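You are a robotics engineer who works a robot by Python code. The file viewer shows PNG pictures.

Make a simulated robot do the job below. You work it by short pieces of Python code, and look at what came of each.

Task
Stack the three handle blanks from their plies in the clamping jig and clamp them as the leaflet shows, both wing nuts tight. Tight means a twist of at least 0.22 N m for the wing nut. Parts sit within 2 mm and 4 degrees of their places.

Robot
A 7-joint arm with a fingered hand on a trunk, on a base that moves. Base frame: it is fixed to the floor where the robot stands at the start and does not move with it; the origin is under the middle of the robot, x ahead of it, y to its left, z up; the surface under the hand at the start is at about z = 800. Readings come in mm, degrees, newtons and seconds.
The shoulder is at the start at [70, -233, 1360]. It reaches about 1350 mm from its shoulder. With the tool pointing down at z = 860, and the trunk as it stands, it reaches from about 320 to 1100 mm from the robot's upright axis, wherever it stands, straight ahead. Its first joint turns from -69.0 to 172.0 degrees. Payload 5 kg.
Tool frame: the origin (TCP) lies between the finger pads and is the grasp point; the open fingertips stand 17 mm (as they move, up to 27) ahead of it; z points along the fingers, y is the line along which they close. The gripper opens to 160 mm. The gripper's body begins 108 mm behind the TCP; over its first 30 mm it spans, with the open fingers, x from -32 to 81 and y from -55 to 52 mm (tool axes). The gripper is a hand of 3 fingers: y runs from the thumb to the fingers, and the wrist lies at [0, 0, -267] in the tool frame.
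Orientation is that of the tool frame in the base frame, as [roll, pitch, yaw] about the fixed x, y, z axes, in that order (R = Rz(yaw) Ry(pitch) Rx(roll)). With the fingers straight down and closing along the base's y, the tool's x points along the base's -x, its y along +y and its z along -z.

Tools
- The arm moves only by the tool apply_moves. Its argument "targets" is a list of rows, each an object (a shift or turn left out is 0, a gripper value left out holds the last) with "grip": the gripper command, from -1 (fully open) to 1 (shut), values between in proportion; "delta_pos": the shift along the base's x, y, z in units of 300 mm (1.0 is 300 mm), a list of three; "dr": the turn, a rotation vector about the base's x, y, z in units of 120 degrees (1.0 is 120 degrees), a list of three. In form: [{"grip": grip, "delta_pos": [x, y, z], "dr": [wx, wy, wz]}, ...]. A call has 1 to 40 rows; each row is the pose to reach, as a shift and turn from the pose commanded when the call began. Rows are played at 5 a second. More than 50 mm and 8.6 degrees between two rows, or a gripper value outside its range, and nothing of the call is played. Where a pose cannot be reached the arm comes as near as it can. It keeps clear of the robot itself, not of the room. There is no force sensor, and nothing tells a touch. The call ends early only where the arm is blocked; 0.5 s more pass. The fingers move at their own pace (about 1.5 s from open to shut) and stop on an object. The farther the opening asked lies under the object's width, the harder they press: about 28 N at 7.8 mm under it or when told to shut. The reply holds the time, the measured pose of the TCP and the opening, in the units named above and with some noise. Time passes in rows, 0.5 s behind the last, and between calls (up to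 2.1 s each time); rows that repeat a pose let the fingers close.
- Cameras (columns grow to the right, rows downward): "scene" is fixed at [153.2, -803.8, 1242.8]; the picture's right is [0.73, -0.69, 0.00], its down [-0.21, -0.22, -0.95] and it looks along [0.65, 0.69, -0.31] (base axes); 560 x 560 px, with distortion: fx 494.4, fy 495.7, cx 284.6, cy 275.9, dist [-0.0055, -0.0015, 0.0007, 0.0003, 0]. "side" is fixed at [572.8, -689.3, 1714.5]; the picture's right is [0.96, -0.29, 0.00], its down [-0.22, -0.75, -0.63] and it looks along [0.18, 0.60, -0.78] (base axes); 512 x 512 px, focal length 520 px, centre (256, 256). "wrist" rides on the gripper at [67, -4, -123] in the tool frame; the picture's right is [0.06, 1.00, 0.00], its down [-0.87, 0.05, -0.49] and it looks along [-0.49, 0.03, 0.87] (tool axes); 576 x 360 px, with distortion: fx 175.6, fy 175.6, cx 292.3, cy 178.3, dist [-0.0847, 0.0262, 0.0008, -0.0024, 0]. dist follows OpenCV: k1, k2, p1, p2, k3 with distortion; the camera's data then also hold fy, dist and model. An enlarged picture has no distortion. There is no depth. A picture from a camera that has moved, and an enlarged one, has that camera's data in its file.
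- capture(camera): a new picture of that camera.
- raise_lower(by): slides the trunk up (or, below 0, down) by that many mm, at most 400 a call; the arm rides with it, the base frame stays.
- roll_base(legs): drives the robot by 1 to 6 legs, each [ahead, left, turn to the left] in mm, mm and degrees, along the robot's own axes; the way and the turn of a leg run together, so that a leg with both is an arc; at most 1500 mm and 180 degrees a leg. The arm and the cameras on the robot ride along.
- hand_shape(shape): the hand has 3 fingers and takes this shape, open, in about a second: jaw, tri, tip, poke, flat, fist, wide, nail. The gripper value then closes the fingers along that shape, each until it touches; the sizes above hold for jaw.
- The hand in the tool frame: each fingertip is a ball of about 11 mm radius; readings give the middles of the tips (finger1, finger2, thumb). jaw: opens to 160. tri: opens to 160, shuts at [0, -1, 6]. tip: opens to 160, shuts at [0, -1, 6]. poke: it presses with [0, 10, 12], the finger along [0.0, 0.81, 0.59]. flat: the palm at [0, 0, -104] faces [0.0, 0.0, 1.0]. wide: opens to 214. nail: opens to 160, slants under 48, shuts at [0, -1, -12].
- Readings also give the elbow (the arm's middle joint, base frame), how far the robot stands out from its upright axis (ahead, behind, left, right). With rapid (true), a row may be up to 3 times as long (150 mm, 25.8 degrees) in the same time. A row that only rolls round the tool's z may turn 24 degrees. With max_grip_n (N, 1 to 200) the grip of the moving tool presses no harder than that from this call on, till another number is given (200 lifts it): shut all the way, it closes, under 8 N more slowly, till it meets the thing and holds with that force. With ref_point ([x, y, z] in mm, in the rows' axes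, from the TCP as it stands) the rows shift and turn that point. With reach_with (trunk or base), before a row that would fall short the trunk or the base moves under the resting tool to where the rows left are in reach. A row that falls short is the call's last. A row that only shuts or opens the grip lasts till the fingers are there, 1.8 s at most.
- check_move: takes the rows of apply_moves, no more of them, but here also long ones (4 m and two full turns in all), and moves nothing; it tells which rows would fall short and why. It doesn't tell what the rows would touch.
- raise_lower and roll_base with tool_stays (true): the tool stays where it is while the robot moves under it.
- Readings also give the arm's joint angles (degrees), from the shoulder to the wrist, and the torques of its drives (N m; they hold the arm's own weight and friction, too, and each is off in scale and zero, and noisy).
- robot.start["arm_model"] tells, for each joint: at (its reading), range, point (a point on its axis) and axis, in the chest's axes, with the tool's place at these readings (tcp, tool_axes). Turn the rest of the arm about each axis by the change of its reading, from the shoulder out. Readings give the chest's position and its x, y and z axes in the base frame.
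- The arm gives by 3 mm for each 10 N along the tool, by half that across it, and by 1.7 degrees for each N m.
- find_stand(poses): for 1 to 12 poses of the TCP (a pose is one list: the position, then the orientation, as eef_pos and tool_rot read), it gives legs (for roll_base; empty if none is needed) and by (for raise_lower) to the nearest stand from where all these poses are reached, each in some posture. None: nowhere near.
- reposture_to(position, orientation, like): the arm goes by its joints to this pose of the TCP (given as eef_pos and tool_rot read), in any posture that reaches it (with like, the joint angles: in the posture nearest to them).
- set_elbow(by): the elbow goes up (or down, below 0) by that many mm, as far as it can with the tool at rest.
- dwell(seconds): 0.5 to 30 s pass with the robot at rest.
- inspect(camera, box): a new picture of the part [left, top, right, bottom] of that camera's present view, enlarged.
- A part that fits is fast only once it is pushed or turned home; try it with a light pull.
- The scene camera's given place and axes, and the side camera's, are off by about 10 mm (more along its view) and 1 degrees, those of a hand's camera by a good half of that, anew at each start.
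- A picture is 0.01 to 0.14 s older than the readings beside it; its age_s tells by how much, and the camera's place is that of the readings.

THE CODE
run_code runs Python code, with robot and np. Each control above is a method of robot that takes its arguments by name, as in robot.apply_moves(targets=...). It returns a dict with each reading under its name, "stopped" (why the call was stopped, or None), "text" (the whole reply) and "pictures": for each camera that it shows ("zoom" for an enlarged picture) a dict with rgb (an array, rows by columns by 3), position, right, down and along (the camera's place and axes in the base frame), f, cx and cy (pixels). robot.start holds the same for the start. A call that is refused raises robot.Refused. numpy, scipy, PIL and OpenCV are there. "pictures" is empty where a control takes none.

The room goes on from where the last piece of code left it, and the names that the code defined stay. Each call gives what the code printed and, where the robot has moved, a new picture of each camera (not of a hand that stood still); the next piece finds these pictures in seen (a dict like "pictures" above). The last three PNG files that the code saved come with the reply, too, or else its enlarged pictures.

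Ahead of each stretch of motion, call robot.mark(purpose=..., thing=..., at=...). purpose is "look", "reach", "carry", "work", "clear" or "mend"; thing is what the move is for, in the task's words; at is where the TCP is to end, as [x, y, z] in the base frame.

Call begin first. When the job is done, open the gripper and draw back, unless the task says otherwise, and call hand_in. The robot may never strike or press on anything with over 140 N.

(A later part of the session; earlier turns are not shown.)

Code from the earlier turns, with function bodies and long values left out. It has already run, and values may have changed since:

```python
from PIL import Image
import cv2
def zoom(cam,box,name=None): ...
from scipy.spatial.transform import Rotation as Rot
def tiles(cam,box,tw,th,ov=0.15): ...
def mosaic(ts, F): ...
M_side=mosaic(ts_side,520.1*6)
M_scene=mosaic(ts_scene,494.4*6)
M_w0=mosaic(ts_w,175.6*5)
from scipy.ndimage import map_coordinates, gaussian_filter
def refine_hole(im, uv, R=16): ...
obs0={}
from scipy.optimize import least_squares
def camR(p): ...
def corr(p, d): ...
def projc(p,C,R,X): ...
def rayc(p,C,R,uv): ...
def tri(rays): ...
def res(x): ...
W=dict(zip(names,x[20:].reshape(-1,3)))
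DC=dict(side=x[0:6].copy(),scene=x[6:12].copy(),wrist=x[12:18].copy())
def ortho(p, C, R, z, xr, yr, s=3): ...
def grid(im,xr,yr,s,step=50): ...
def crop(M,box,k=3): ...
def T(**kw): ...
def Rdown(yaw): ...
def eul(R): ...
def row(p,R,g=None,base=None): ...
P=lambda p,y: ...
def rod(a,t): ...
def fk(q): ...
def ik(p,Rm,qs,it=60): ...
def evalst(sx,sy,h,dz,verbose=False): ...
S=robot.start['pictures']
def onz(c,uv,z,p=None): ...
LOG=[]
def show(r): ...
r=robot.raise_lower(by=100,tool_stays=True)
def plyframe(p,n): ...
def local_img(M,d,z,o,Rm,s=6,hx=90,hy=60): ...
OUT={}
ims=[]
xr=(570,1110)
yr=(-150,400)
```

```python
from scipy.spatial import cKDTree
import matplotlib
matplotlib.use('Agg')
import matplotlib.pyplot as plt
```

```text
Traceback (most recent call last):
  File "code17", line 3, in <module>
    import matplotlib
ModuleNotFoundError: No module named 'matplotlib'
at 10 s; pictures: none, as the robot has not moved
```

```python
SH=dict(a1='S',a2='S',a3='J',a4='S',a5='J',b1='C',b2='J',b3='S',b4='S',b5='C',c1='J',c2='C',c3='C',c4='C',c5='J')
HD=dict(S=104.0,J=88.6,C=77.4)
W['c3p']=W['c3n']+(W['c2p']-W['c2n'])
def outline(k):
    o,Rm=plyframe(W[k+'p'],W[k+'n']); return OUT[SH[k]]@Rm.T+o
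def rect(p,n,ext,w):
    o,Rm=plyframe(p,n);L=np.linalg.norm((p-n)[:2])/2+ext
    t=np.linspace(-1,1,400)
    P=np.vstack([np.c_[t*L,0*t+w/2],np.c_[0*t+L,-t*w/2][::8],np.c_[-t*L,0*t-w/2],np.c_[0*t-L,t*w/2][::8]]);return P@Rm.T+o
OL={k:outline(k) for k in SH}; OL['bar']=rect(W['barp'],W['barn'],14,32)
ks=list(OL)
for i,a in enumerate(ks):
    for b in ks[i+1:]:
        d=cKDTree(OL[a]).query(OL[b])[0].min()
        if d<32: print(a,b,round(d,1))
# rails: centre lines from the top view (pixel -> mm)
px=lambda u,v:np.array([1110-v/2,400-u/2])
RAILS=[(px(214,1055),px(126,318)),(px(342,1038),px(254,302)),(px(518,1018),px(430,280)),(px(646,1002),px(559,266)),(px(822,982),px(734,245)),(px(950,966),px(862,229))]
RP=np.vstack([rect(a,b,0,9) for a,b in RAILS]); print([np.degrees(np.arctan2(*(b-a)[::-1])).round(1) for a,b in RAILS])
def touch(P,x,side,r=10.8):
    # tip coming along -side*y at tool x; returns y of centre and normal
    m=np.abs(P[:,0]-x)<r
    if not m.any(): return None
    h=np.sqrt(r*r-(P[m,0]-x)**2); y=side*P[m,1]+h; i=np.argmax(y)
    return side*y[i], np.degrees(np.arcsin((P[m,0][i]-x)/r))
def grasp(sh,s,ang,flip=1):
    # ply frame; the hand's long axis at ang, grasp at s along it. fingers on +y (flip=1) or -y
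    Rm=Rot.from_euler('z',ang,degrees=True).as_matrix()[:2,:2]; P=OUT[sh]@Rm
    f1=touch(P,s-15,flip);f2=touch(P,s+15,flip);t=touch(P,s,-flip)
    if None in(f1,f2,t): return None
    tips=np.array([[s-15,f1[0]],[s+15,f2[0]],[s,t[0]]])
    c=np.array([s,((f1[0]+f2[0])/2+t[0])/2])
    return dict(tips=tips@Rm.T,c=Rm@c,df=f1[0]-f2[0],nrm=(f1[1],f2[1],t[1]),w=abs((f1[0]+f2[0])/2-t[0])-22,ang=ang,s=s,flip=flip,u=Rm[:,1]*flip)
GR={}
for sh in 'SJC':
  for flip in(1,-1):
    L=[]
    for s in np.arange(-60,61,2.):
        angs=np.arange(-70,70,0.5); gs=[grasp(sh,s,a,flip) for a in angs]
        for g0,g1 in zip(gs[:-1],gs[1:]):
            if g0 and g1 and g0['df']*g1['df']<=0 and abs(g0['df'])<1 and g0['w']<34 and abs(g0['nrm'][2])<12 and max(map(abs,g0['nrm']))<30: L.append(g0)
    GR[sh,flip]=L; print(sh,flip,len(L))
rt=cKDTree(RP)
def feas(k,present,flip,op=2):
    o,Rm=plyframe(W[k+'p'],W[k+'n']); oth=cKDTree(np.vstack([OL[j] for j in present if j!=k])); out=[]
    for g in GR[SH[k],flip]:
        tp=g['tips']@Rm.T+o; u=Rm@g['u']; to=tp+np.array([u,u,-u])*op
        cn=min(oth.query(tp)[0].min(),oth.query(to)[0].min())-11; cr=min(rt.query(tp)[0].min(),rt.query(to)[0].min())-10.3
        out.append((round(min(cn,cr),1),round(cn,1),round(cr,1),g['s'],g['ang'],g['c'].round(0).tolist()))
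    return sorted(out,reverse=True)
for k in SH:
    for flip in(1,-1): print(k,SH[k],flip,[tuple(map(float,o[:5])) for o in feas(k,ks,flip)[:3]])
```

```text
a1 a2 29.4
a1 b1 23.8
a2 a3 30.3
a2 b2 22.6
a3 a4 14.7
a3 b3 20.5
a4 a5 25.6
a4 b4 18.4
a5 bar 23.5
b1 b2 26.8
b2 b3 17.2
b3 c3 28.9
b4 b5 31.2
b4 c4 24.5
b5 bar 8.5
c1 c2 21.4
c2 c3 23.4
c3 c4 23.6
c4 c5 20.2
c5 bar 18.7
[np.float64(6.8), np.float64(6.8), np.float64(6.8), np.float64(6.7), np.float64(6.8), np.float64(6.8)]
S 1 55
S -1 49
J 1 36
J -1 28
C 1 25
C -1 10
a1 S 1 [(2.1, 21.6, 2.1, 4.0, -6.5), (1.2, 21.9, 1.2, 2.0, -8.0), (0.3, 21.3, 0.3, 6.0, -5.5)]
a1 S -1 [(1.5, 22.9, 1.5, 4.0, -8.0), (0.5, 23.0, 0.5, 2.0, -9.5), (-1.0, 22.9, -1.0, 6.0, -7.0)]
a2 S 1 [(2.4, 23.0, 2.4, 2.0, -8.0), (0.8, 22.8, 0.8, 4.0, -6.5), (0.7, 23.1, 0.7, 0.0, -9.0)]
a2 S -1 [(1.7, 20.9, 1.7, 2.0, -9.5), (0.3, 19.9, 0.3, 4.0, -8.0), (-0.9, 21.6, -0.9, 0.0, -10.5)]
a3 J 1 [(-3.4, 10.1, -3.4, 26.0, -43.0), (-5.3, 30.1, -5.3, 26.0, -63.0), (-5.9, 23.2, -5.9, 26.0, -69.5)]
a3 J -1 [(-5.4, -0.8, -5.4, -38.0, 12.5), (-6.2, -5.2, -6.2, -18.0, 14.5), (-6.4, -2.9, -6.4, -28.0, 14.0)]
a4 S 1 [(-2.6, -2.6, -1.8, -56.0, -0.5), (-4.2, 7.4, -4.2, 42.0, 28.5), (-4.3, -0.8, -4.3, -54.0, -2.0)]
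a4 S -1 [(-3.1, -0.4, -3.1, -56.0, -10.5), (-5.8, -5.8, -5.5, 26.0, 12.5), (-6.2, -0.9, -6.2, -54.0, -8.5)]
a5 J 1 [(1.9, 38.0, 1.9, 2.0, 8.0), (0.7, 35.7, 0.7, 0.0, 8.5), (-0.6, 40.5, -0.6, 4.0, 7.0)]
a5 J -1 [(1.9, 44.7, 1.9, 0.0, 9.5), (1.4, 43.2, 1.4, 2.0, 8.0), (0.1, 46.3, 0.1, -2.0, 10.5)]
b1 C 1 [(2.2, 2.7, 2.2, 18.0, -62.5), (1.5, 11.2, 1.5, 2.0, 3.0), (1.0, 1.4, 1.0, 20.0, -65.5)]
b1 C -1 [(-7.0, 34.7, -7.0, -26.0, 42.5), (-7.3, 38.2, -7.3, -24.0, 40.5), (-8.4, 38.7, -8.4, -22.0, 37.5)]
b2 J 1 [(-2.5, 9.6, -2.5, 26.0, -43.0), (-3.4, -1.0, -3.4, 26.0, -63.0), (-4.0, -0.5, -4.0, 26.0, -69.5)]
b2 J -1 [(-5.3, 1.3, -5.3, -36.0, 13.0), (-5.3, -5.3, -5.0, -6.0, 12.5), (-5.7, -5.7, -3.2, -4.0, 11.5)]
b3 S 1 [(-1.6, 3.7, -1.6, -56.0, -0.5), (-4.2, 3.4, -4.2, -54.0, -2.0), (-4.4, 11.1, -4.4, 44.0, 31.0)]
b3 S -1 [(-2.9, 1.7, -2.9, -56.0, -10.5), (-4.5, -4.5, -1.1, 24.0, 9.5), (-5.1, -3.2, -5.1, 26.0, 12.5)]
b4 S 1 [(2.4, 25.5, 2.4, 2.0, -8.0), (1.1, 25.4, 1.1, 4.0, -6.5), (0.7, 25.5, 0.7, 0.0, -9.0)]
b4 S -1 [(1.7, 23.7, 1.7, 2.0, -9.5), (0.5, 22.7, 0.5, 4.0, -8.0), (-0.9, 24.4, -0.9, 0.0, -10.5)]
b5 C 1 [(3.8, 9.3, 3.8, 20.0, -65.5), (3.0, 12.4, 3.0, 22.0, -67.0), (1.5, 5.1, 1.5, 18.0, -62.5)]
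b5 C -1 [(-6.8, 3.4, -6.8, -22.0, 37.5), (-6.9, 14.9, -6.9, -32.0, 43.5), (-7.0, 0.0, -7.0, -20.0, 34.0)]
c1 J 1 [(1.4, 7.2, 1.4, 0.0, 8.5), (1.3, 5.1, 1.3, 2.0, 8.0), (-1.2, 9.5, -1.2, -2.0, 9.5)]
c1 J -1 [(2.3, 21.9, 2.3, 0.0, 9.5), (0.9, 24.5, 0.9, -2.0, 10.5), (0.7, 19.1, 0.7, 2.0, 8.0)]
c2 C 1 [(2.4, 13.7, 2.4, 18.0, -62.5), (1.3, 13.7, 1.3, 20.0, -65.5), (1.3, 4.6, 1.3, 2.0, 3.0)]
c2 C -1 [(-7.1, 11.2, -7.1, -24.0, 40.5), (-7.2, 10.0, -7.2, -26.0, 42.5), (-8.3, 12.6, -8.3, -22.0, 37.5)]
c3 C 1 [(4.3, 5.6, 4.3, 22.0, -67.0), (3.2, 6.4, 3.2, 20.0, -65.5), (1.3, 7.4, 1.3, 4.0, 0.5)]
c3 C -1 [(-5.3, 15.4, -5.3, -32.0, 43.5), (-6.5, 14.2, -6.5, -18.0, 31.0), (-7.3, 17.5, -7.3, -20.0, 34.0)]
c4 C 1 [(2.0, 4.1, 2.0, 18.0, -62.5), (1.8, 9.6, 1.8, 2.0, 3.0), (0.9, 2.0, 0.9, 20.0, -65.5)]
c4 C -1 [(-6.9, 10.4, -6.9, -26.0, 42.5), (-7.4, 11.3, -7.4, -24.0, 40.5), (-8.5, 9.9, -8.5, -28.0, 44.0)]
c5 J 1 [(-2.7, 3.7, -2.7, 26.0, -43.0), (-4.3, -4.2, -4.3, -22.0, 15.0), (-4.5, -4.5, -0.2, 4.0, 7.0)]
c5 J -1 [(-4.4, -4.4, -3.9, -6.0, 12.5), (-4.7, -4.7, -2.1, -4.0, 11.5), (-4.8, -4.8, -0.4, -2.0, 10.5)]
at 10 s; pictures: none, as the robot has not moved
```

```python
def pose(r): return np.array(r['eef_pos'],float),Rot.from_euler('xyz',r['tool_rot'],degrees=True)
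def camintool(r,pic):
    p,R=pose(r); return R.inv().apply(pic['position']-p).round(2), np.degrees((R.inv()*Rot.from_matrix(camR(pic))).as_rotvec()).round(2)
print(camintool(robot.start,S['wrist']),camintool(LOG[-1],seen['wrist']))
print([ (k,list(v.keys())) for k,v in LOG[-1]['pictures'].items()])
GS=dict(J=grasp('J',1.2,8.2,1),C=grasp('C',2.8,2.0,1),S=grasp('S',2.8,-7.4,1))
for k,g in GS.items(): print(k,{a:np.round(b,1) for a,b in g.items()})
PINS=dict(J=('J1','J2'),C=('C1','C2'),S=('S1','S2'))
def hand_at(g,p,n):
    o,Rm=plyframe(p,n); u=Rm@g['u']
    return o+Rm@g['c'], np.degrees(np.arctan2(u[1],u[0]))+90, g['tips']@Rm.T+o
for sh in 'JCS':
    c,yaw,tp=hand_at(GS[sh],W[PINS[sh][0]],W[PINS[sh][1]])
    print(sh,c.round(1),round(yaw,1),[np.linalg.norm(tp-W[s][:2],axis=1).round(1) for s in('sL','sR')])
for k in SH:
    c,yaw,tp=hand_at(GS[SH[k]],W[k+'p'],W[k+'n']); print(k,c.round(1),round(yaw,1),(rt.query(tp)[0]-10.3).round(1))
from scipy.spatial.transform import Slerp
from scipy.interpolate import PchipInterpolator
def path(p0,R0,g0,way,vmax=45,wmax=8.0,ease=True):
    # smooth path through way points [(p,R,grip)], eased at both ends
    P=np.array([p0]+[w[0] for w in way],float); Rs=[R0]+[w[1] for w in way]; G=np.array([g0]+[w[2] for w in way],float)
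    rv=np.array([(r*R0.inv()).as_rotvec() for r in Rs])
    for i in range(1,len(rv)):
        n=np.linalg.norm(rv[i])
        if n>1e-6:
            alt=rv[i]*(1-2*np.pi/n)
            if np.linalg.norm(alt-rv[i-1])<np.linalg.norm(rv[i]-rv[i-1]): rv[i]=alt
    seg=np.maximum(np.maximum(np.linalg.norm(np.diff(P,axis=0),axis=1)/vmax,np.degrees(np.linalg.norm(np.diff(rv,axis=0),axis=1))/wmax),1e-3)
    t=np.r_[0,np.cumsum(seg)]
    f=PchipInterpolator(t,np.c_[P,rv,G],axis=0)
    tt=np.linspace(0,t[-1],600); Y=f(tt)
    ds=np.maximum(np.linalg.norm(np.diff(Y[:,:3],axis=0),axis=1)/vmax,np.degrees(np.linalg.norm(np.diff(Y[:,3:6],axis=0),axis=1))/wmax)+1e-9
    s=np.r_[0,np.cumsum(ds)]; L=s[-1]
    if ease and L>1.5:
        n=int(np.ceil(L+1)); w=np.ones(n); w[0]=.55; w[-1]=.45
    else:
        n=max(1,int(np.ceil(L-1e-6))); w=np.ones(n)
    u=np.cumsum(w)/w.sum()*L
    Y=f(np.interp(u,s,tt))
    return [(y[:3],Rot.from_rotvec(y[3:6])*R0,float(np.clip(y[6],-1,1))) for y in Y]
gw=lambda w:1-w/80
p,R=pose(LOG[-1]); CMD=dict(p=p,R=R,g=-1.0)
def rows_of(ps): return [row(p,R,g,CMD) for p,R,g in ps]
def play(ps,**kw):
    r=robot.apply_moves(targets=rows_of(ps),**kw); LOG.append(r)
    CMD.update(p=np.array(ps[-1][0]),R=ps[-1][1],g=ps[-1][2])
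    p,R=pose(r); r['cmd']=(CMD['p'].copy(),CMD['R'])
    print('t',r['time'],'pos',r['eef_pos'],'rot',r['tool_rot'],'err',(p-CMD['p']).round(1),np.degrees((R*CMD['R'].inv()).as_rotvec()).round(2),'w',r['width'],'stopped',r['stopped'])
    return r
def go(way,**kw): return path(CMD['p'],CMD['R'],CMD['g'],way,**kw)
c,yaw,_=hand_at(GS['J'],W['a5p'],W['a5n'])
ps=go([(np.r_[c,885],Rdown(yaw),gw(40))]); print(len(ps),robot.check_move(targets=rows_of(ps))['text'])
```

```text
(array([  68.03,   -5.07, -123.89]), array([-23.54, -22.2 ,  84.48])) (array([  67.57,   -3.95, -123.3 ]), array([-23.59, -22.22,  84.41]))
[]
J {'tips': array([[-18.4,  30.7],
       [ 11.3,  35.1],
       [  2.9, -11.9]]), 'c': array([-0.3, 10.5]), 'df': np.float64(-0.1), 'nrm': array([ 2.7, -3.7, -4.8]), 'w': np.float64(23.2), 'ang': np.float64(8.2), 's': np.float64(1.2), 'flip': np.int64(1), 'u': array([-0.1,  1. ])}
C {'tips': array([[-13.6,  40.9],
       [ 16.3,  42. ],
       [  3. ,  -4.4]]), 'c': array([ 2.2, 18.5]), 'df': np.float64(-0.1), 'nrm': array([  9.4, -10. ,   5.8]), 'w': np.float64(23.9), 'ang': np.float64(2.0), 's': np.float64(2.8), 'flip': np.int64(1), 'u': array([-0.,  1.])}
S {'tips': array([[-10.3,  15.7],
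       [ 19.5,  12. ],
       [ -1.6, -34. ]]), 'c': array([  1.5, -10.1]), 'df': np.float64(-0.1), 'nrm': array([-8.2, 14.4,  2.9]), 'w': np.float64(26.3), 'ang': np.float64(-7.4), 's': np.float64(2.8), 'flip': np.int64(1), 'u': array([0.1, 1. ])}
J [ 760.1 -199.5] 187.8 [array([27.6, 26.7, 67.9]), array([249.7, 250.2, 204.3])]
C [ 769.8 -273.7] 187.9 [array([ 98.6,  98.1, 143. ]), array([175.2, 175.9, 129.1])]
S [ 782.8 -380.3] 187.5 [array([204.1, 203.7, 251.6]), array([70. , 70.8, 20.6])]
a1 [645.4 -40.1] 97.6 [ 1.9  3.  17.4]
a2 [717.1 -32.8] 97.6 [ 3.1  1.8 16.1]
a3 [824.9 -19.1] 97.7 [ 2.3  2.6 16.9]
a4 [865.3 -15.3] 97.6 [ 3.3  1.6 15.9]
a5 [968.1  -1.7] 97.7 [ 2.   2.9 17.2]
b1 [655.4 114. ] 97.7 [ 3.1  1.9 16.1]
b2 [729.9 125.5] 97.7 [ 0.5  4.6 16.2]
b3 [772.9 128. ] 97.6 [ 3.2  1.9 16.2]
b4 [847.  136.9] 97.6 [ 3.1  2.1 16.4]
b5 [956.6 152.3] 97.6 [ 2.   6.  16.4]
c1 [635.4 266.2] 97.7 [ 2.8  2.2 16.5]
c2 [711.1 275.1] 97.7 [ 2.9  2.  16.3]
c3 [788.4 288.2] 97.7 [-0.9  5.9 14.7]
c4 [864.2 292.9] 97.6 [ 3.3  1.6 15.9]
c5 [931.5 302.7] 97.7 [ 1.6  3.3 17.3]
12 every row is in reach
fingertips at the last pose, as now bent (base frame): [[1054.0, 26.0, 880.0], [1058.0, -3.0, 880.0], [876.0, -13.0, 882.0]]
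at 10 s; pictures: scene, wrist, side
```

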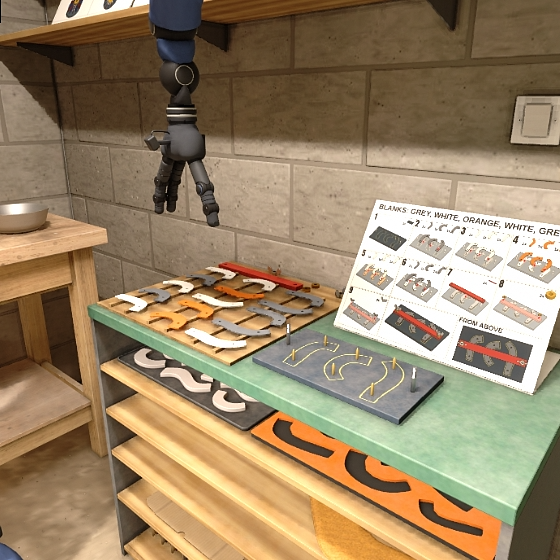

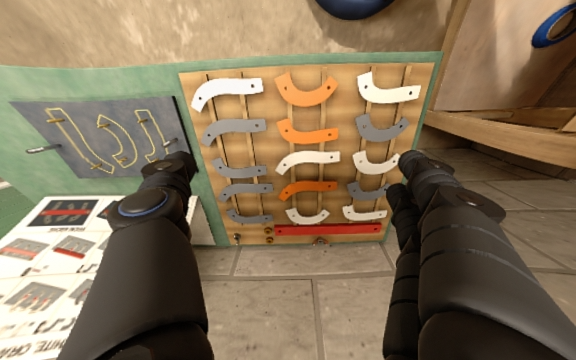

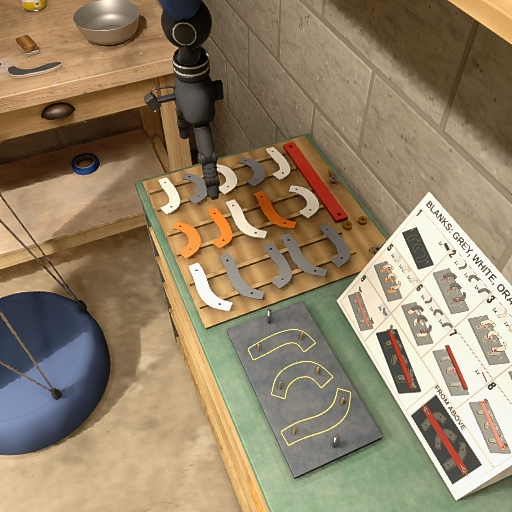

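```python
M_w1=mosaic(tiles('wrist',[5,45,450,255],96,60),175.6*5); M_w1['tool']=pose(LOG[-1])
robot.mark(purpose='reach',thing='grey ply',at=[float(c[0]),float(c[1]),885])
r=play(ps); show(r)
```

```text
t 13.1 pos [966.6, 0.2, 886.0] rot [-179.6, -0.1, 97.9] err [-1.5  1.9  1. ] [0.04 0.41 0.23] w 40.7 stopped None
{'stopped': None, 'time': 13.1, 'eef_pos': [966.6, 0.2, 886.0], 'tool_rot': [-179.6, -0.1, 97.9], 'width': 40.7, 'fingertips': [[14.4, 29.7, 5.8], [-16.3, 30.3, 5.9], [-0.5, -32.1, 4.8]], 'joint angles': [89.5, 31.8, -118.5, 66.0, -63.5, 10.8, 119.6], 'joint torques': [55.86, 0.2, 16.47, -4.3, -0.47, -0.41, 0.02]}
at 13 s; pictures: scene, wrist, side, 111_zoom.png, 112_zoom.png, 113_zoom.png
```

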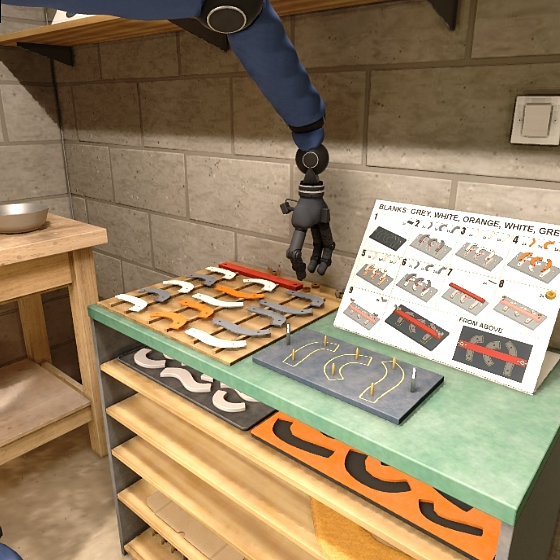

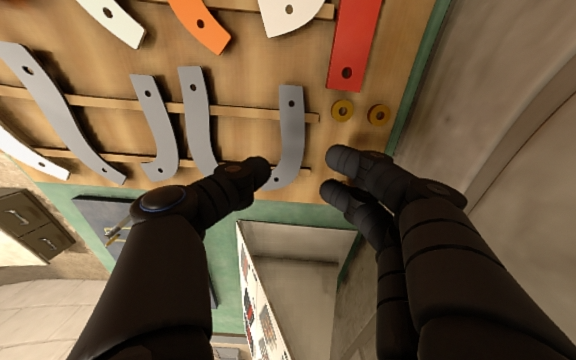

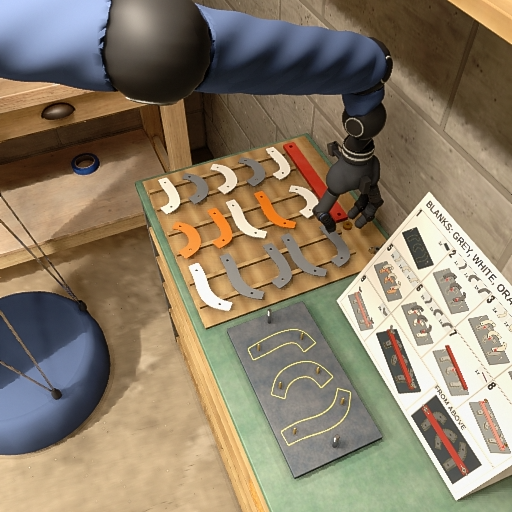

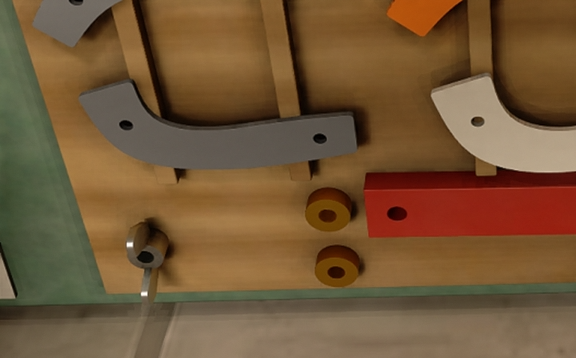

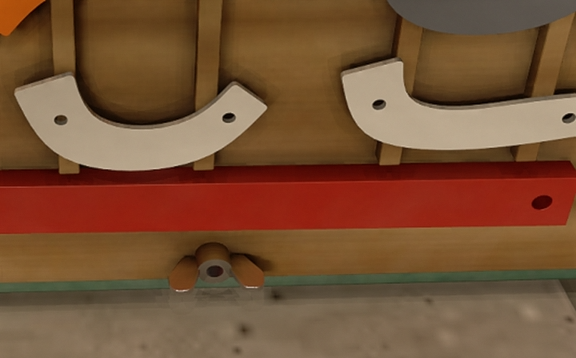

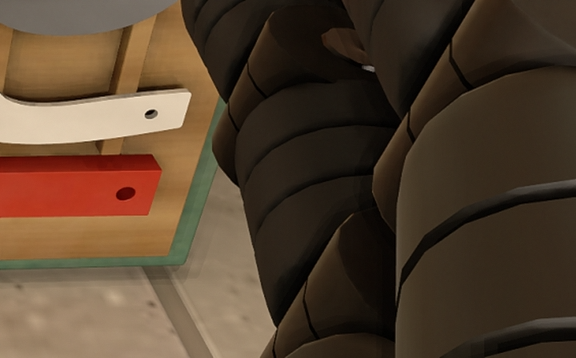

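```python
M_w2=mosaic(tiles('wrist',[10,0,400,200],96,60),175.6*5); M_w2['tool']=pose(LOG[-1])
print(camintool(LOG[-1],M_w2))
a=zoom('scene',[265,205,358,298]);b=zoom('side',[305,160,390,245])
Z2=dict(scene=a,side=b)
Image.fromarray(np.hstack([a['rgb'][:512],b['rgb']])).save('a.png')
Image.fromarray(cv2.resize(M_w2['rgb'],None,fx=.5,fy=.5,interpolation=cv2.INTER_AREA)).save('b.png')
```

```text
(array([  67.4 ,   -4.86, -123.25]), array([-23.63, -22.09,  84.43]))
at 13 s; pictures: a.png, b.png
```

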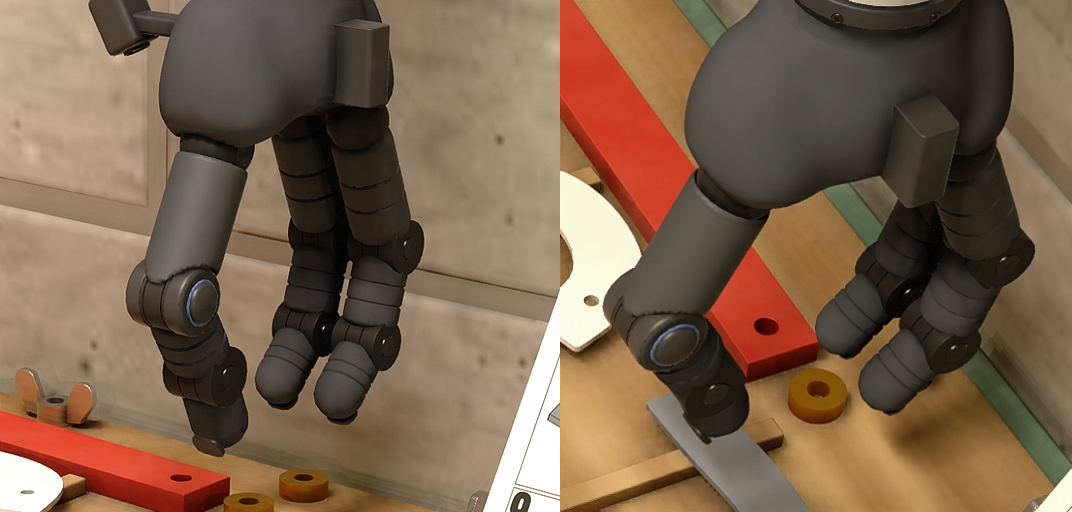

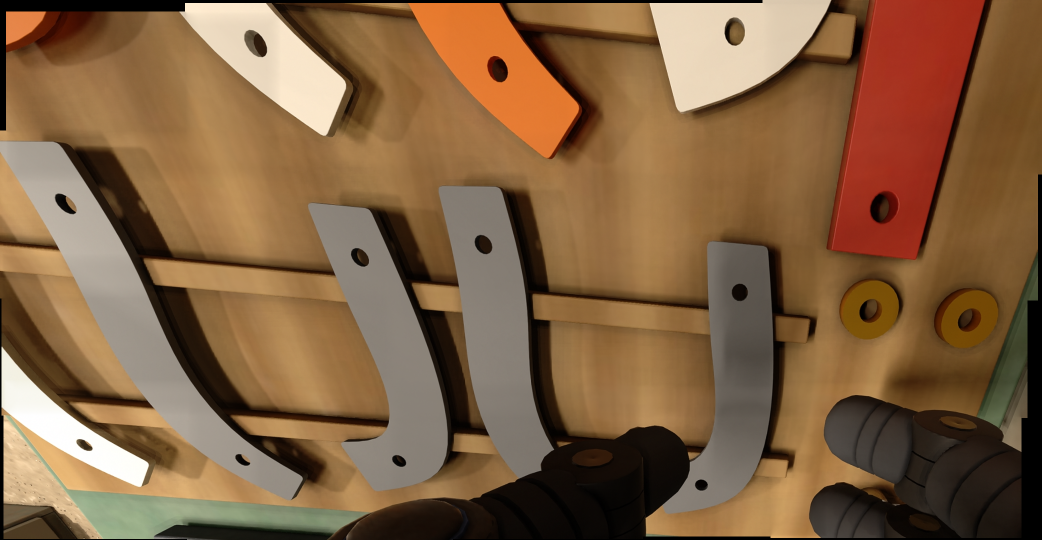

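```python
def patch(M,CR,X,half=8,s=10):
    a=np.arange(-half,half+1e-6,1/s); Xg,Yg=np.meshgrid(a,a)
    P=np.c_[Xg.ravel()+X[0],Yg.ravel()+X[1],np.full(Xg.size,X[2])]
    uv=projc(M,*CR,P).reshape(Xg.shape+(2,)).astype(np.float32)
    h,w=M['rgb'].shape[:2]
    if uv.min()<0 or uv[...,0].max()>w-1 or uv[...,1].max()>h-1: return None
    return cv2.remap(M['rgb'].astype(np.float32),uv[...,0],uv[...,1],cv2.INTER_CUBIC)
TH=np.linspace(0,2*np.pi,60,endpoint=False); UD=np.c_[np.cos(TH),np.sin(TH)]
def find_hole(M,CR,X,rad=3.1,search=4,s=10):
    half=search+rad+3
    im=patch(M,CR,X,half,s)
    if im is None: return None
    im=gaussian_filter(np.log(np.clip(im,0,255)+25),(1,1,0))
    n=im.shape[0]; a=np.arange(-search,search+1e-6,0.2)
    cx,cy=[g.ravel() for g in np.meshgrid(a,a)]
    def samp(cx,cy,r):
        u=((cx[:,None]+r*UD[:,0]+half)*s).astype(np.float32); v=((cy[:,None]+r*UD[:,1]+half)*s).astype(np.float32)
        return cv2.remap(im,u,v,cv2.INTER_LINEAR)
    o=samp(cx,cy,rad+.6); i=samp(cx,cy,rad-.6); col=np.median(o,1,keepdims=True)
    sc=np.minimum(np.linalg.norm(i-col,axis=2),.35).mean(1)-np.minimum(np.linalg.norm(o-col,axis=2),.35).mean(1)*1.5
    j=np.argmax(sc); c=np.array([cx[j],cy[j]]); col=col[j,0]
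    for it in range(2):
        rs=np.arange(rad+1.2,rad-1.3,-0.05)
        D=np.stack([np.linalg.norm(samp(c[:1],c[1:],r)[0]-samp(c[:1],c[1:],rad+1.2)[0],axis=1) for r in rs],1)
        pts=[]
        for k in range(len(TH)):
            top=D[k,:42].max()
            if top<.1: continue
            m=np.argmax(D[k]>min(top*.5,.3)); 
            if m>0: pts.append(c+UD[k]*rs[m])
        if len(pts)<25: return None
        pts=np.array(pts)
        f=least_squares(lambda q:np.linalg.norm(pts-q[:2],axis=1)-q[2],[c[0],c[1],rad],loss='cauchy',f_scale=.1); c=f.x[:2]
    Xn=np.array([X[0]+c[0],X[1]+c[1],X[2]])
    return dict(X=Xn,uv=projc(M,*CR,Xn)[0],r=f.x[2],e=float(np.median(np.abs(f.fun))),n=len(pts),sc=sc[j])
M_w0['tool']=pose(robot.start)
VIEWS=dict(side=M_side,scene=M_scene,w0=M_w0,w1=M_w1,w2=M_w2)
OBS={}
hk=[k+e for k in SH for e in'pn']
for v,M in VIEWS.items():
    CR=corr(M,DC['wrist' if v[0]=='w' else v]); o={}
    for k in hk:
        h=find_hole(M,CR,W[k],search=9 if v=='w2' else 3)
        if h and h['e']<.15 and h['sc']>.08 and abs(h['r']-3.1)<.45: o[k]=h
    OBS[v]={k:h['uv'] for k,h in o.items()}
    print(v,len(o),np.mean([h['X']-W[k] for k,h in o.items()],0).round(2),np.std([h['X']-W[k] for k,h in o.items()],0).round(2),np.mean([h['r'] for h in o.values()]).round(2))
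print({k:(h['X']-W[k])[:2].round(1).tolist() for k,h in o.items()})
def draw_tips(M,CR,tool,tips,im=None,r=11):
    im=M['rgb'].copy() if im is None else im
    for t in tips:
        X=tool[0]+tool[1].apply(t); d=X-CR[0]; L=np.linalg.norm(d); d/=L
        e1=np.cross(d,[1,0,.1]);e1/=np.linalg.norm(e1);e2=np.cross(d,e1)
        uv=projc(M,*CR,X-d*r*r/L+np.sqrt(r*r-r**4/L/L)*(UD[:,:1]*e1+UD[:,1:]*e2))
        cv2.polylines(im,[(uv*8).astype(np.int32)],True,(0,255,0),1,cv2.LINE_AA,3)
    return im
tips2=[[15,31,6],[-15,31,6],[0,-32,5]]
g=lambda im:(255*(im/255.)**.6).astype(np.uint8)
Image.fromarray(np.hstack([draw_tips(Z2[c],corr(Z2[c],DC[c]),M_w2['tool'],tips2,g(Z2[c]['rgb']))[:512] for c in Z2])).save('a.png')
Image.fromarray(draw_tips(M_w2,corr(M_w2,DC['wrist']),M_w2['tool'],tips2,g(M_w2['rgb']))[700:,1050:]).save('b.png')
```

```text
side 30 [-0.04 -0.02  0.  ] [0.06 0.09 0.  ] 3.22
scene 30 [-0.02 -0.    0.  ] [0.07 0.05 0.  ] 3.26
w0 28 [-0.01 -0.03  0.  ] [0.06 0.04 0.  ] 3.23
w1 30 [1.03 1.69 0.  ] [0.29 0.29 0.  ] 3.23
w2 7 [-3.59 -3.38  0.  ] [0.32 0.15 0.  ] 3.23
{'a1n': [-4.0, -3.4], 'a2n': [-3.9, -3.5], 'a3p': [-3.7, -3.3], 'a3n': [-3.7, -3.5], 'a4p': [-3.5, -3.2], 'a5p': [-3.1, -3.2], 'a5n': [-3.2, -3.6]}
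at 13 s; pictures: a.png, b.png
```

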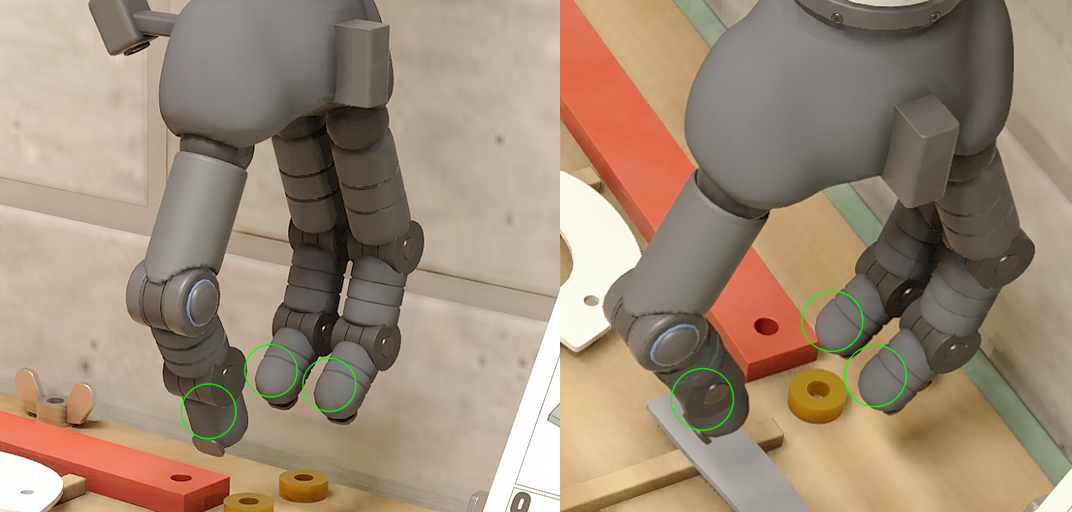

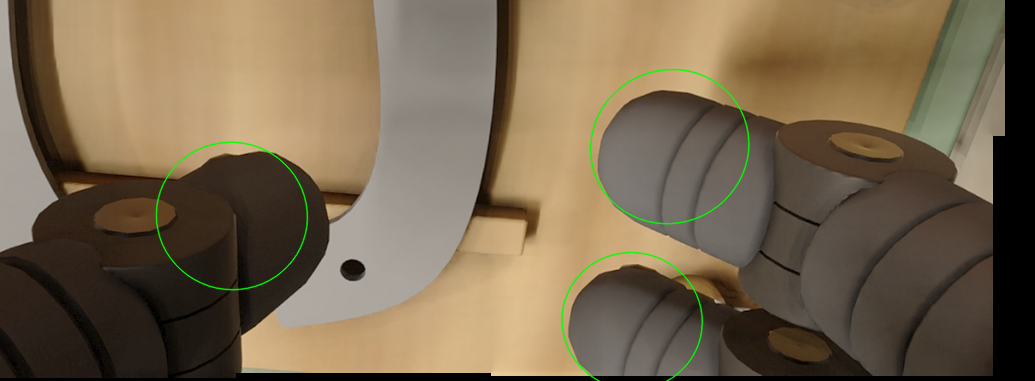

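```python
def arc_edges(im,c,r,a0,a1,dr=6,n=16):
    L=gaussian_filter(np.log(im.astype(np.float32)+20),(1,1,0)); pts=[]
    for a in np.radians(np.linspace(a0,a1,n)):
        d=np.array([np.cos(a),np.sin(a)]); rs=np.arange(r-dr,r+dr,.25); P=np.array(c)+rs[:,None]*d
        prof=np.stack([map_coordinates(gaussian_filter(im[...,k].astype(np.float32),0.8),[P[:,1],P[:,0]],order=1) for k in range(3)],1)
        gr=np.linalg.norm(np.gradient(prof,axis=0),axis=1); pts.append(P[np.argmax(gr)])
    return np.array(pts)
SIL=[]  # view, tool key, tip index, tip in tool, pts
sub=M_w2['rgb'][700:,1050:]
for i,(c_,r_,a0,a1) in enumerate([((664,157),66,135,270),((633,326),64,150,250),((252,228),76,-75,35)]):
    SIL.append(('w2','w2',i,tips2[i],arc_edges(sub,c_,r_,a0,a1,8)+[1050,700]))
VIEWS['scene2']=Z2['scene'];VIEWS['side2']=Z2['side']
for i,(c_,r_,a0,a1) in enumerate([((279,381),24,125,205),((338,396),24,120,205),((220,423),28,-5,70)]):
    SIL.append(('scene2','w2',i,tips2[i],arc_edges(Z2['scene']['rgb'],c_,r_,a0,a1,4)))
for i,(c_,r_,a0,a1) in enumerate([((282,331),26,110,215),((326,386),27,110,215),((157,406),31,-20,85)]):
    SIL.append(('side2','w2',i,tips2[i],arc_edges(Z2['side']['rgb'],c_,r_,a0,a1,4)))
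tips0=[[15,91,6],[-15,91,6],[0,-92,5]]
for i,(c_,r_,a0,a1) in enumerate([((2110,655),82,160,265),((2035,810),70,170,255),((910,662),83,-95,10)]):
    SIL.append(('w0','w0',i,tips0[i],arc_edges(M_w0['rgb'],c_,r_,a0,a1,12)))
def dots(v,box,k=1):
    im=g(VIEWS[v]['rgb']).copy()
    for s in SIL:
        if s[0]==v:
            for q in s[4]: cv2.circle(im,tuple(np.round(q).astype(int).tolist()),1 if v[0]=='s' else 2,(0,255,0),-1)
    l,t,r_,b=box; return cv2.resize(im[t:b,l:r_],None,fx=k,fy=k)
Image.fromarray(np.hstack([dots('scene2',(150,310,400,470),2),dots('side2',(100,290,380,450),2)])).save('a.png')
Image.fromarray(np.hstack([dots('w0',(780,540,1030,900)),dots('w0',(1930,540,2230,900)),dots('w2',(1200,720,1800,1080))])).save('b.png')
```

```text
at 13 s; pictures: a.png, b.png
```

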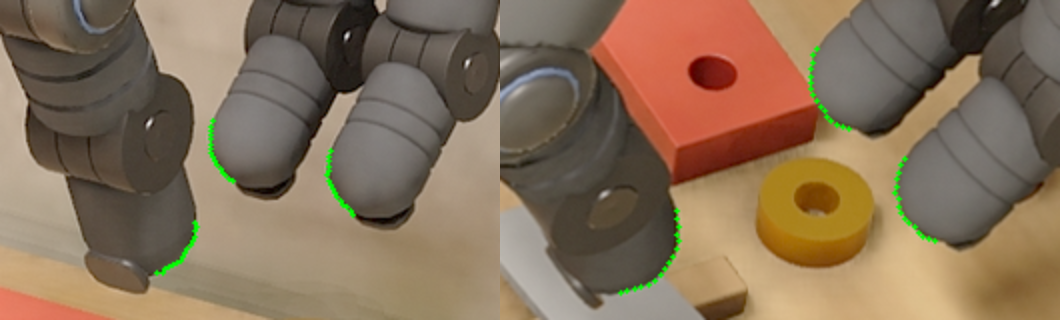

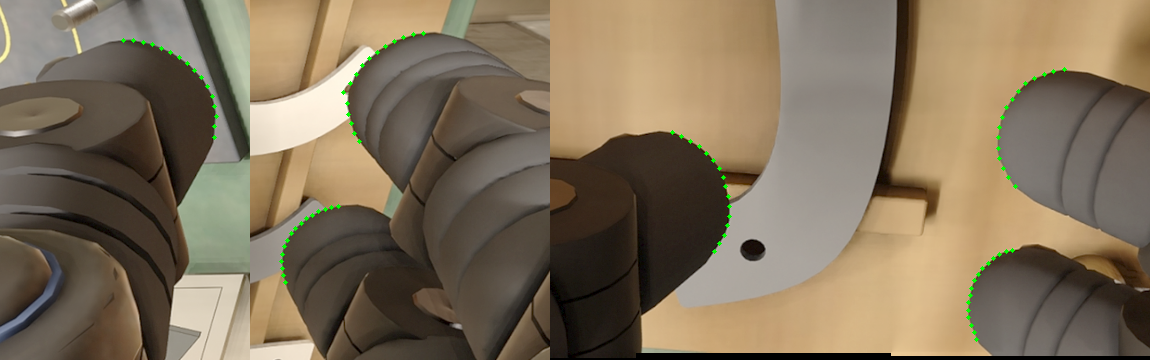

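```python
MP=np.array([67.4,-4.45,-123.4]); MR=Rot.from_rotvec(np.radians([-23.58,-22.17,84.44]))
for v in('side','scene','w0'):
    for k,uv in obs0[v].items():
        if k not in hk: OBS[v][k]=uv
# far holes and small parts in the close view
CR=corr(M_w2,DC['wrist'])
for k in('a2p','b3n','b4n','b5n'):
    h=find_hole(M_w2,CR,W[k]+[-3.6,-3.4,0],search=1.5); print(k,h and (h['X']-W[k],h['r'],h['e']))
    if h and h['e']<.15: OBS['w2'][k]=h['uv']
def tool_from_pic(M):
    R=Rot.from_matrix(camR(M))*MR.inv(); return M['position']-R.apply(MP),R
def camkind(v): return 'wrist' if v[0]=='w' else ('side' if v.startswith('side') else 'scene')
def BA(verbose=True):
    global DC,W,TOOLS,RAD
    wv=[v for v in VIEWS if v[0]=='w']
    names=sorted(k for k in set(k for o in OBS.values() for k in o) if sum(k in o for o in OBS.values())>=2)
    ix={k:i for i,k in enumerate(names)}
    isply=np.array([k in hk for k in names]); iso=np.array([k[0]=='o' for k in names]); ispin=np.array([k in('J1','J2','C1','C2','S1','S2') for k in names])
    tk=sorted(set((s[1],s[2]) for s in SIL))
    n0=18+5; n1=n0+6*len(wv); n2=n1+3*len(tk)
    def tools(x):
        o={}
        for i,v in enumerate(wv):
            d=x[n0+6*i:n0+6*i+6]; p,R=tool_from_pic(VIEWS[v]); o[v]=(p+d[:3],Rot.from_rotvec(d[3:])*R)
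        return o
    def res(x):
        X=x[n2:].reshape(-1,3); Tl=tools(x); D=dict(side=x[0:6],scene=x[6:12],wrist=x[12:18]); r=[]; CRs={}
        for v,M in VIEWS.items():
            if v[0]=='w':
                p,R=Tl[v]; Rc=(R*MR).as_matrix(); CRs[v]=(p+R.apply(MP)+Rc@D['wrist'][:3],Rc@Rot.from_rotvec(D['wrist'][3:]).as_matrix())
            else: CRs[v]=corr(M,D[camkind(v)])
            ks=[k for k in OBS.get(v,{}) if k in ix]
            if ks:
                idx=[ix[k] for k in ks]; e=projc(M,*CRs[v],X[idx])-np.array([OBS[v][k] for k in ks])
                r.append((e/np.where(isply[idx],0.3,1.2)[:,None]).ravel())
        for c,d in D.items():
            s=0.55 if c=='wrist' else 1
            r.append(d[:3]/(np.array([6,6,12])*s)); r.append(d[3:]/np.radians(0.6*s))
        for i,v in enumerate(wv):
            d=x[n0+6*i:n0+6*i+6]; s=4 if v=='w0' else 1
            r.append(d[:3]/(.4*s)); r.append(d[3:]/np.radians(.07*s))
            p,R=VIEWS[v]['tool']; r.append((Tl[v][0]-p)/(.5*s)); r.append((Tl[v][1]*R.inv()).as_rotvec()/np.radians(.1*s))
        for v,tv,i,tip,pts in SIL:
            j=tk.index((tv,i)); Xc=Tl[tv][0]+Tl[tv][1].apply(np.array(tip)+x[n1+3*j:n1+3*j+3]); C,R=CRs[v]; M=VIEWS[v]
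            d=np.c_[(pts[:,0]-M['cx'])/M['f'],(pts[:,1]-M['cy'])/M['f'],np.ones(len(pts))]@R.T; d/=np.linalg.norm(d,axis=1)[:,None]
            r.append((np.linalg.norm(np.cross(d,Xc-C),axis=1)-x[21+(i==2)])/.5)
        r.append(x[n1:n2]/.5)
        r.append((X[isply,2]-x[18])/0.05); r.append((X[iso,2]-x[19])/0.1); r.append((X[ispin,2]-x[20])/0.1)
        return np.concatenate(r)
    x0=np.r_[DC['side'],DC['scene'],DC['wrist'],W['a1p'][2],W['oJ1'][2],W['J1'][2],10,11,np.zeros(n2-n0),np.array([W[k] for k in names]).ravel()]
    sol=least_squares(res,x0,loss='soft_l1',x_scale='jac',max_nfev=40); x=sol.x
    DC=dict(side=x[0:6].copy(),scene=x[6:12].copy(),wrist=x[12:18].copy()); TOOLS=tools(x); RAD=x[21:23]
    Wn=dict(zip(names,x[n2:].reshape(-1,3)))
    print('rms',np.sqrt(np.mean(sol.fun**2)).round(2),'z',x[18:21].round(2),'rad',RAD.round(2))
    for c,d in DC.items(): print(c,d[:3].round(1),np.degrees(d[3:]).round(2))
    for i,v in enumerate(wv): d=x[n0+6*i:n0+6*i+6]; print(v,d[:3].round(2),np.degrees(d[3:]).round(2),'vs eef',(TOOLS[v][0]-VIEWS[v]['tool'][0]).round(2))
    print('tips',x[n1:n2].reshape(-1,3).round(1).tolist())
    print('moved',{k:(Wn[k]-W[k]).round(1).tolist() for k in('a5p','c1p','J1','S2')})
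    cov=np.linalg.inv(sol.jac.T@sol.jac); sd=np.sqrt(np.diag(cov)); print('sd z',sd[18].round(2),'sd J1',sd[n2+3*ix['J1']:][:3].round(2),'sd a5p',sd[n2+3*ix['a5p']:][:3].round(2))
    W.update(Wn)
BA()
```

```text
a2p (array([-3.99176101, -3.28798487,  0.        ]), np.float64(3.2336988703549387), 0.02014116412684186)
b3n (array([-3.74170493, -3.08496941,  0.        ]), np.float64(3.2226423684252428), 0.0253171887734438)
b4n (array([-3.54842299, -3.0056702 ,  0.        ]), np.float64(3.22018227305995), 0.0229662833522708)
b5n None
rms 0.38 z [818.76 813.86 836.13] rad [10.41 11.84]
side [-1.7 -1.9  4.9] [ 0.25 -0.45  0.05]
scene [-16.4 -15.3 -21.8] [-0.95 -0.25 -0.32]
wrist [-2.3 -1.   7.7] [-0.3  -0.23 -0.52]
w0 [0.17 1.19 0.2 ] [ 0.04 -0.05 -0.01] vs eef [-0.47  0.44  0.68]
w1 [-0.13 -0.22 -0.23] [-0.    0.05 -0.02] vs eef [-0.22  0.24 -0.29]
w2 [ 0.3  -0.04  0.28] [-0.05  0.02  0.01] vs eef [ 0.08 -0.01  0.11]
tips [[0.2, -0.1, 0.2], [-0.1, -0.2, 0.0], [0.1, 0.3, 0.2], [0.2, 0.1, -0.0], [-0.2, 0.0, -0.0], [0.1, 0.8, -0.5]]
moved {'a5p': [-5.0, 0.1, 5.5], 'c1p': [-3.5, -1.7, 5.5], 'J1': [-3.5, 1.2, 5.6], 'S2': [-3.9, 2.1, 5.6]}
sd z 0.51 sd J1 [0.58 0.58 0.53] sd a5p [0.46 0.35 0.51]
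at 13 s; pictures: none, as the robot has not moved
```

```python
def CRof(M,kind): return corr(M,DC[kind])
def T2(**kw):
    rays=[]
    for v,uv in kw.items():
        M=VIEWS[v];C,R=CRof(M,camkind(v));rays.append((C,rayc(M,C,R,uv)))
    return tri(rays)
p,R=TOOLS['w2']; it=lambda X:R.inv().apply(X-p).round(1)
print('thumb dist',it(T2(scene2=(231,379),side2=(152,392))),'mid',it(T2(scene2=(205,302),side2=(117,345))))
print('f2 dist',it(T2(scene2=(386,347),side2=(399,355))),'mid',it(T2(scene2=(414,247),side2=(455,266))))
print('nails',it(T2(scene2=(210,456),side2=(144,441))),it(T2(scene2=(341,423),side2=(328,414))))
a=zoom('scene',[287,245,337,285]);b=zoom('side',[312,190,378,240])
Image.fromarray(np.hstack([g(a['rgb'])[:512],g(b['rgb'])])).save('a.png')
for k in('sL','sR','J1','J2','C1','C2','S1','S2','w1','w2','n1','n2','barp','barn'): print(k,W[k].round(1))
print('tray',T2(side=(455,1187),scene=(873,679),w0=(909,178)).round(1),T2(side=(76,311),scene=(75,315),w0=(2276,89)).round(1))
```

```text
thumb dist [-12.1 -41.5 -17.7] mid [-15.1 -62.  -54. ]
f2 dist [-26.1  50.2 -11.6] mid [-28.6  63.6 -52.4]
nails [ -1.1 -36.   19.4] [-18.2  30.9  18.6]
sL [ 751.  -153.6  858.3]
sR [ 783.5 -422.3  858.3]
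J1 [ 712.6 -208.5  836.1]
J2 [ 800.7 -209.1  836.1]
C1 [ 727.7 -294.7  836.1]
C2 [ 804.3 -286.7  836.1]
S1 [ 725.3 -382.1  836.2]
S2 [ 825.1 -355.4  836.1]
w1 [1005.4   46.1  815.8]
w2 [1045.2   51.   815.7]
n1 [1030.8  200.3  818.6]
n2 [1039.1  -43.7  818.1]
barp [968.5 349.4 819.5]
barn [997.1  79.9 819.7]
tray [ 625.1 -126.8  807.1] [568.1 339.3 808. ]
at 13 s; pictures: a.png
```

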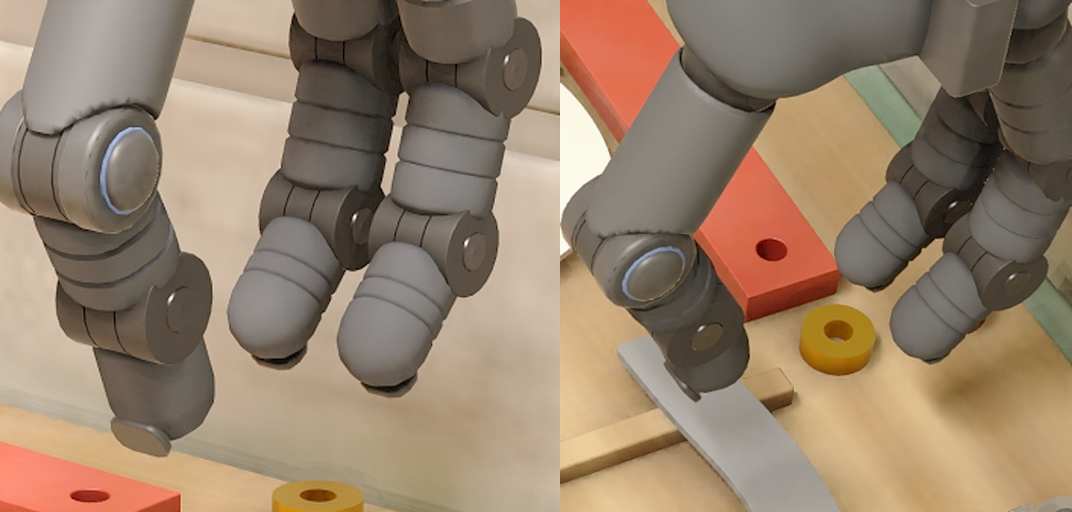

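```python
sc=np.linalg.norm(W['a1p']-W['a1n'])/104.01; print(sc)
for s in OUT: OUT[s]=OUT[s]*sc
HD={s:float(np.mean([np.linalg.norm(W[k+'p']-W[k+'n']) for k in SH if SH[k]==s])) for s in 'SJC'}; print(HD)
ZP=818.8; ZT=807.6; ZJ=813.9
def wCR(M): return corr(M,DC['wrist'])
# rails in the tray's own frame
ang=np.radians(6.8); ex=np.array([np.cos(ang),np.sin(ang)]); ey=np.array([-np.sin(ang),np.cos(ang)])
M=M_side; CR=corr(M,DC['side']); vs=np.arange(-200,290,0.2); us=np.arange(600,980,1.)
Uu,Vv=np.meshgrid(us,vs,indexing='ij'); P=np.c_[Uu.ravel()[:,None]*ex+Vv.ravel()[:,None]*ey,np.full(Uu.size,815.7)]
for M,CR in((M_side,corr(M_side,DC['side'])),(M_w1,wCR(M_w1))):
    uv=projc(M,*CR,P).reshape(Uu.shape+(2,)).astype(np.float32); im=cv2.remap(M['rgb'],uv[...,0],uv[...,1],cv2.INTER_LINEAR).astype(float)
    gr=np.median(np.gradient(np.log(im[...,0]+10),axis=1),0)
    from scipy.signal import find_peaks
    pk,_=find_peaks(np.abs(gr),height=.012,distance=8); print([(round(vs[i],1),round(gr[i],2)) for i in pk].__repr__().replace('np.float64',''))
```

```text
0.994481787982566
{'S': 103.39261501744409, 'J': 88.16373940027795, 'C': 77.01955091667732}
[((-157.6), (-0.02)), ((-153.4), (0.04)), ((-96.2), (-0.02)), ((-94.0), (-0.07)), ((-91.8), (0.02)), ((-89.0), (0.08)), ((54.4), (-0.02)), ((57.2), (-0.04)), ((59.0), (0.01)), ((60.8), (0.01)), ((63.4), (0.05)), ((208.2), (-0.02)), ((215.6), (0.04)), ((263.0), (-0.06)), ((270.4), (0.03))]
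[((-194.2), (0.08)), ((-142.6), (-0.14)), ((-139.8), (0.05)), ((-88.2), (0.02)), ((-78.4), (-0.16)), ((-76.4), (0.03)), ((-74.4), (0.02)), ((9.2), (-0.01)), ((64.0), (0.06)), ((73.6), (-0.02)), ((212.4), (-0.03)), ((214.0), (0.02)), ((216.2), (0.05)), ((266.6), (-0.05)), ((276.2), (-0.02))]
at 13 s; pictures: none, as the robot has not moved
```

```python
def touch(P,x,side,r):
    m=np.abs(P[:,0]-x)<r
    if not m.any(): return None
    h=np.sqrt(r*r-(P[m,0]-x)**2); y=side*P[m,1]+h; i=np.argmax(y)
    return side*y[i], np.degrees(np.arcsin((P[m,0][i]-x)/r))
def grasp(sh,s,ang):
    Rm=Rot.from_euler('z',ang,degrees=True).as_matrix()[:2,:2]; P=OUT[sh]@Rm
    f1=touch(P,s-15,1,10.2);f2=touch(P,s+15,1,10.2);t=touch(P,s,-1,11.4)
    if None in(f1,f2,t): return None
    tips=np.array([[s-15,f1[0]],[s+15,f2[0]],[s,t[0]]]); yf=(f1[0]+f2[0])/2
    return dict(tips=tips@Rm.T,c=Rm@[s,(yf+t[0])/2+.5],df=f1[0]-f2[0],nrm=(f1[1],f2[1],t[1]),w=yf-t[0]-23,ang=ang,s=s,u=Rm[:,1])
def bestg(sh,s,a0):
    gs=[grasp(sh,s,a) for a in np.arange(a0-8,a0+8,.1)]; return min([x for x in gs if x],key=lambda x:abs(x['df']))
GS=dict(J=bestg('J',1.2,8),C=bestg('C',2.8,2),S=bestg('S',-55,-2))
for k,x in GS.items(): print(k,{a:np.round(b,1).tolist() for a,b in x.items()})
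def trayview(M,CR,z,s=2.5):
    us=np.arange(1080,590,-1/s); vs=np.arange(320,-220,-1/s); Uu,Vv=np.meshgrid(us,vs,indexing='ij')
    P=np.c_[Uu.ravel()[:,None]*ex+Vv.ravel()[:,None]*ey,np.full(Uu.size,z)]
    uv=projc(M,*CR,P).reshape(Uu.shape+(2,)).astype(np.float32); im=cv2.remap(M['rgb'],uv[...,0],uv[...,1],cv2.INTER_LINEAR)
    return im,(lambda X:((320-X[:2]@ey)*s,(1080-X[:2]@ex)*s))
im,tp=trayview(M_w1,wCR(M_w1),815.7)
for k in SH:
    c,yaw,tips=hand_at(GS[SH[k]],W[k+'p'],W[k+'n'])
    for t,r_ in zip(tips,(9,9,10)):
        u,v=tp(t); cv2.circle(im,(int(u*8),int(v*8)),int(r_*2.5*8),(0,255,0),1,cv2.LINE_AA,3)
Image.fromarray(im).save('o.png')
```

```text
J {'tips': [[-18.3, 30.0], [11.4, 34.3], [3.0, -12.4]], 'c': [-0.3, 10.4], 'df': -0.0, 'nrm': [3.5, -4.2, -7.1], 'w': 22.1, 'ang': 8.3, 's': 1.2, 'u': [-0.1, 1.0]}
C {'tips': [[-13.7, 40.1], [16.2, 41.2], [3.0, -5.0]], 'c': [2.1, 18.3], 'df': 0.0, 'nrm': [8.1, -10.5, 8.0], 'w': 22.7, 'ang': 2.2, 's': 2.8, 'u': [-0.0, 1.0]}
S {'tips': [[-69.6, 21.8], [-39.6, 21.3], [-55.4, -23.0]], 'c': [-55.0, -0.2], 'df': 0.0, 'nrm': [14.2, -6.4, 6.8], 'w': 21.6, 'ang': -1.0, 's': -55, 'u': [0.0, 1.0]}
at 13 s; pictures: o.png
```

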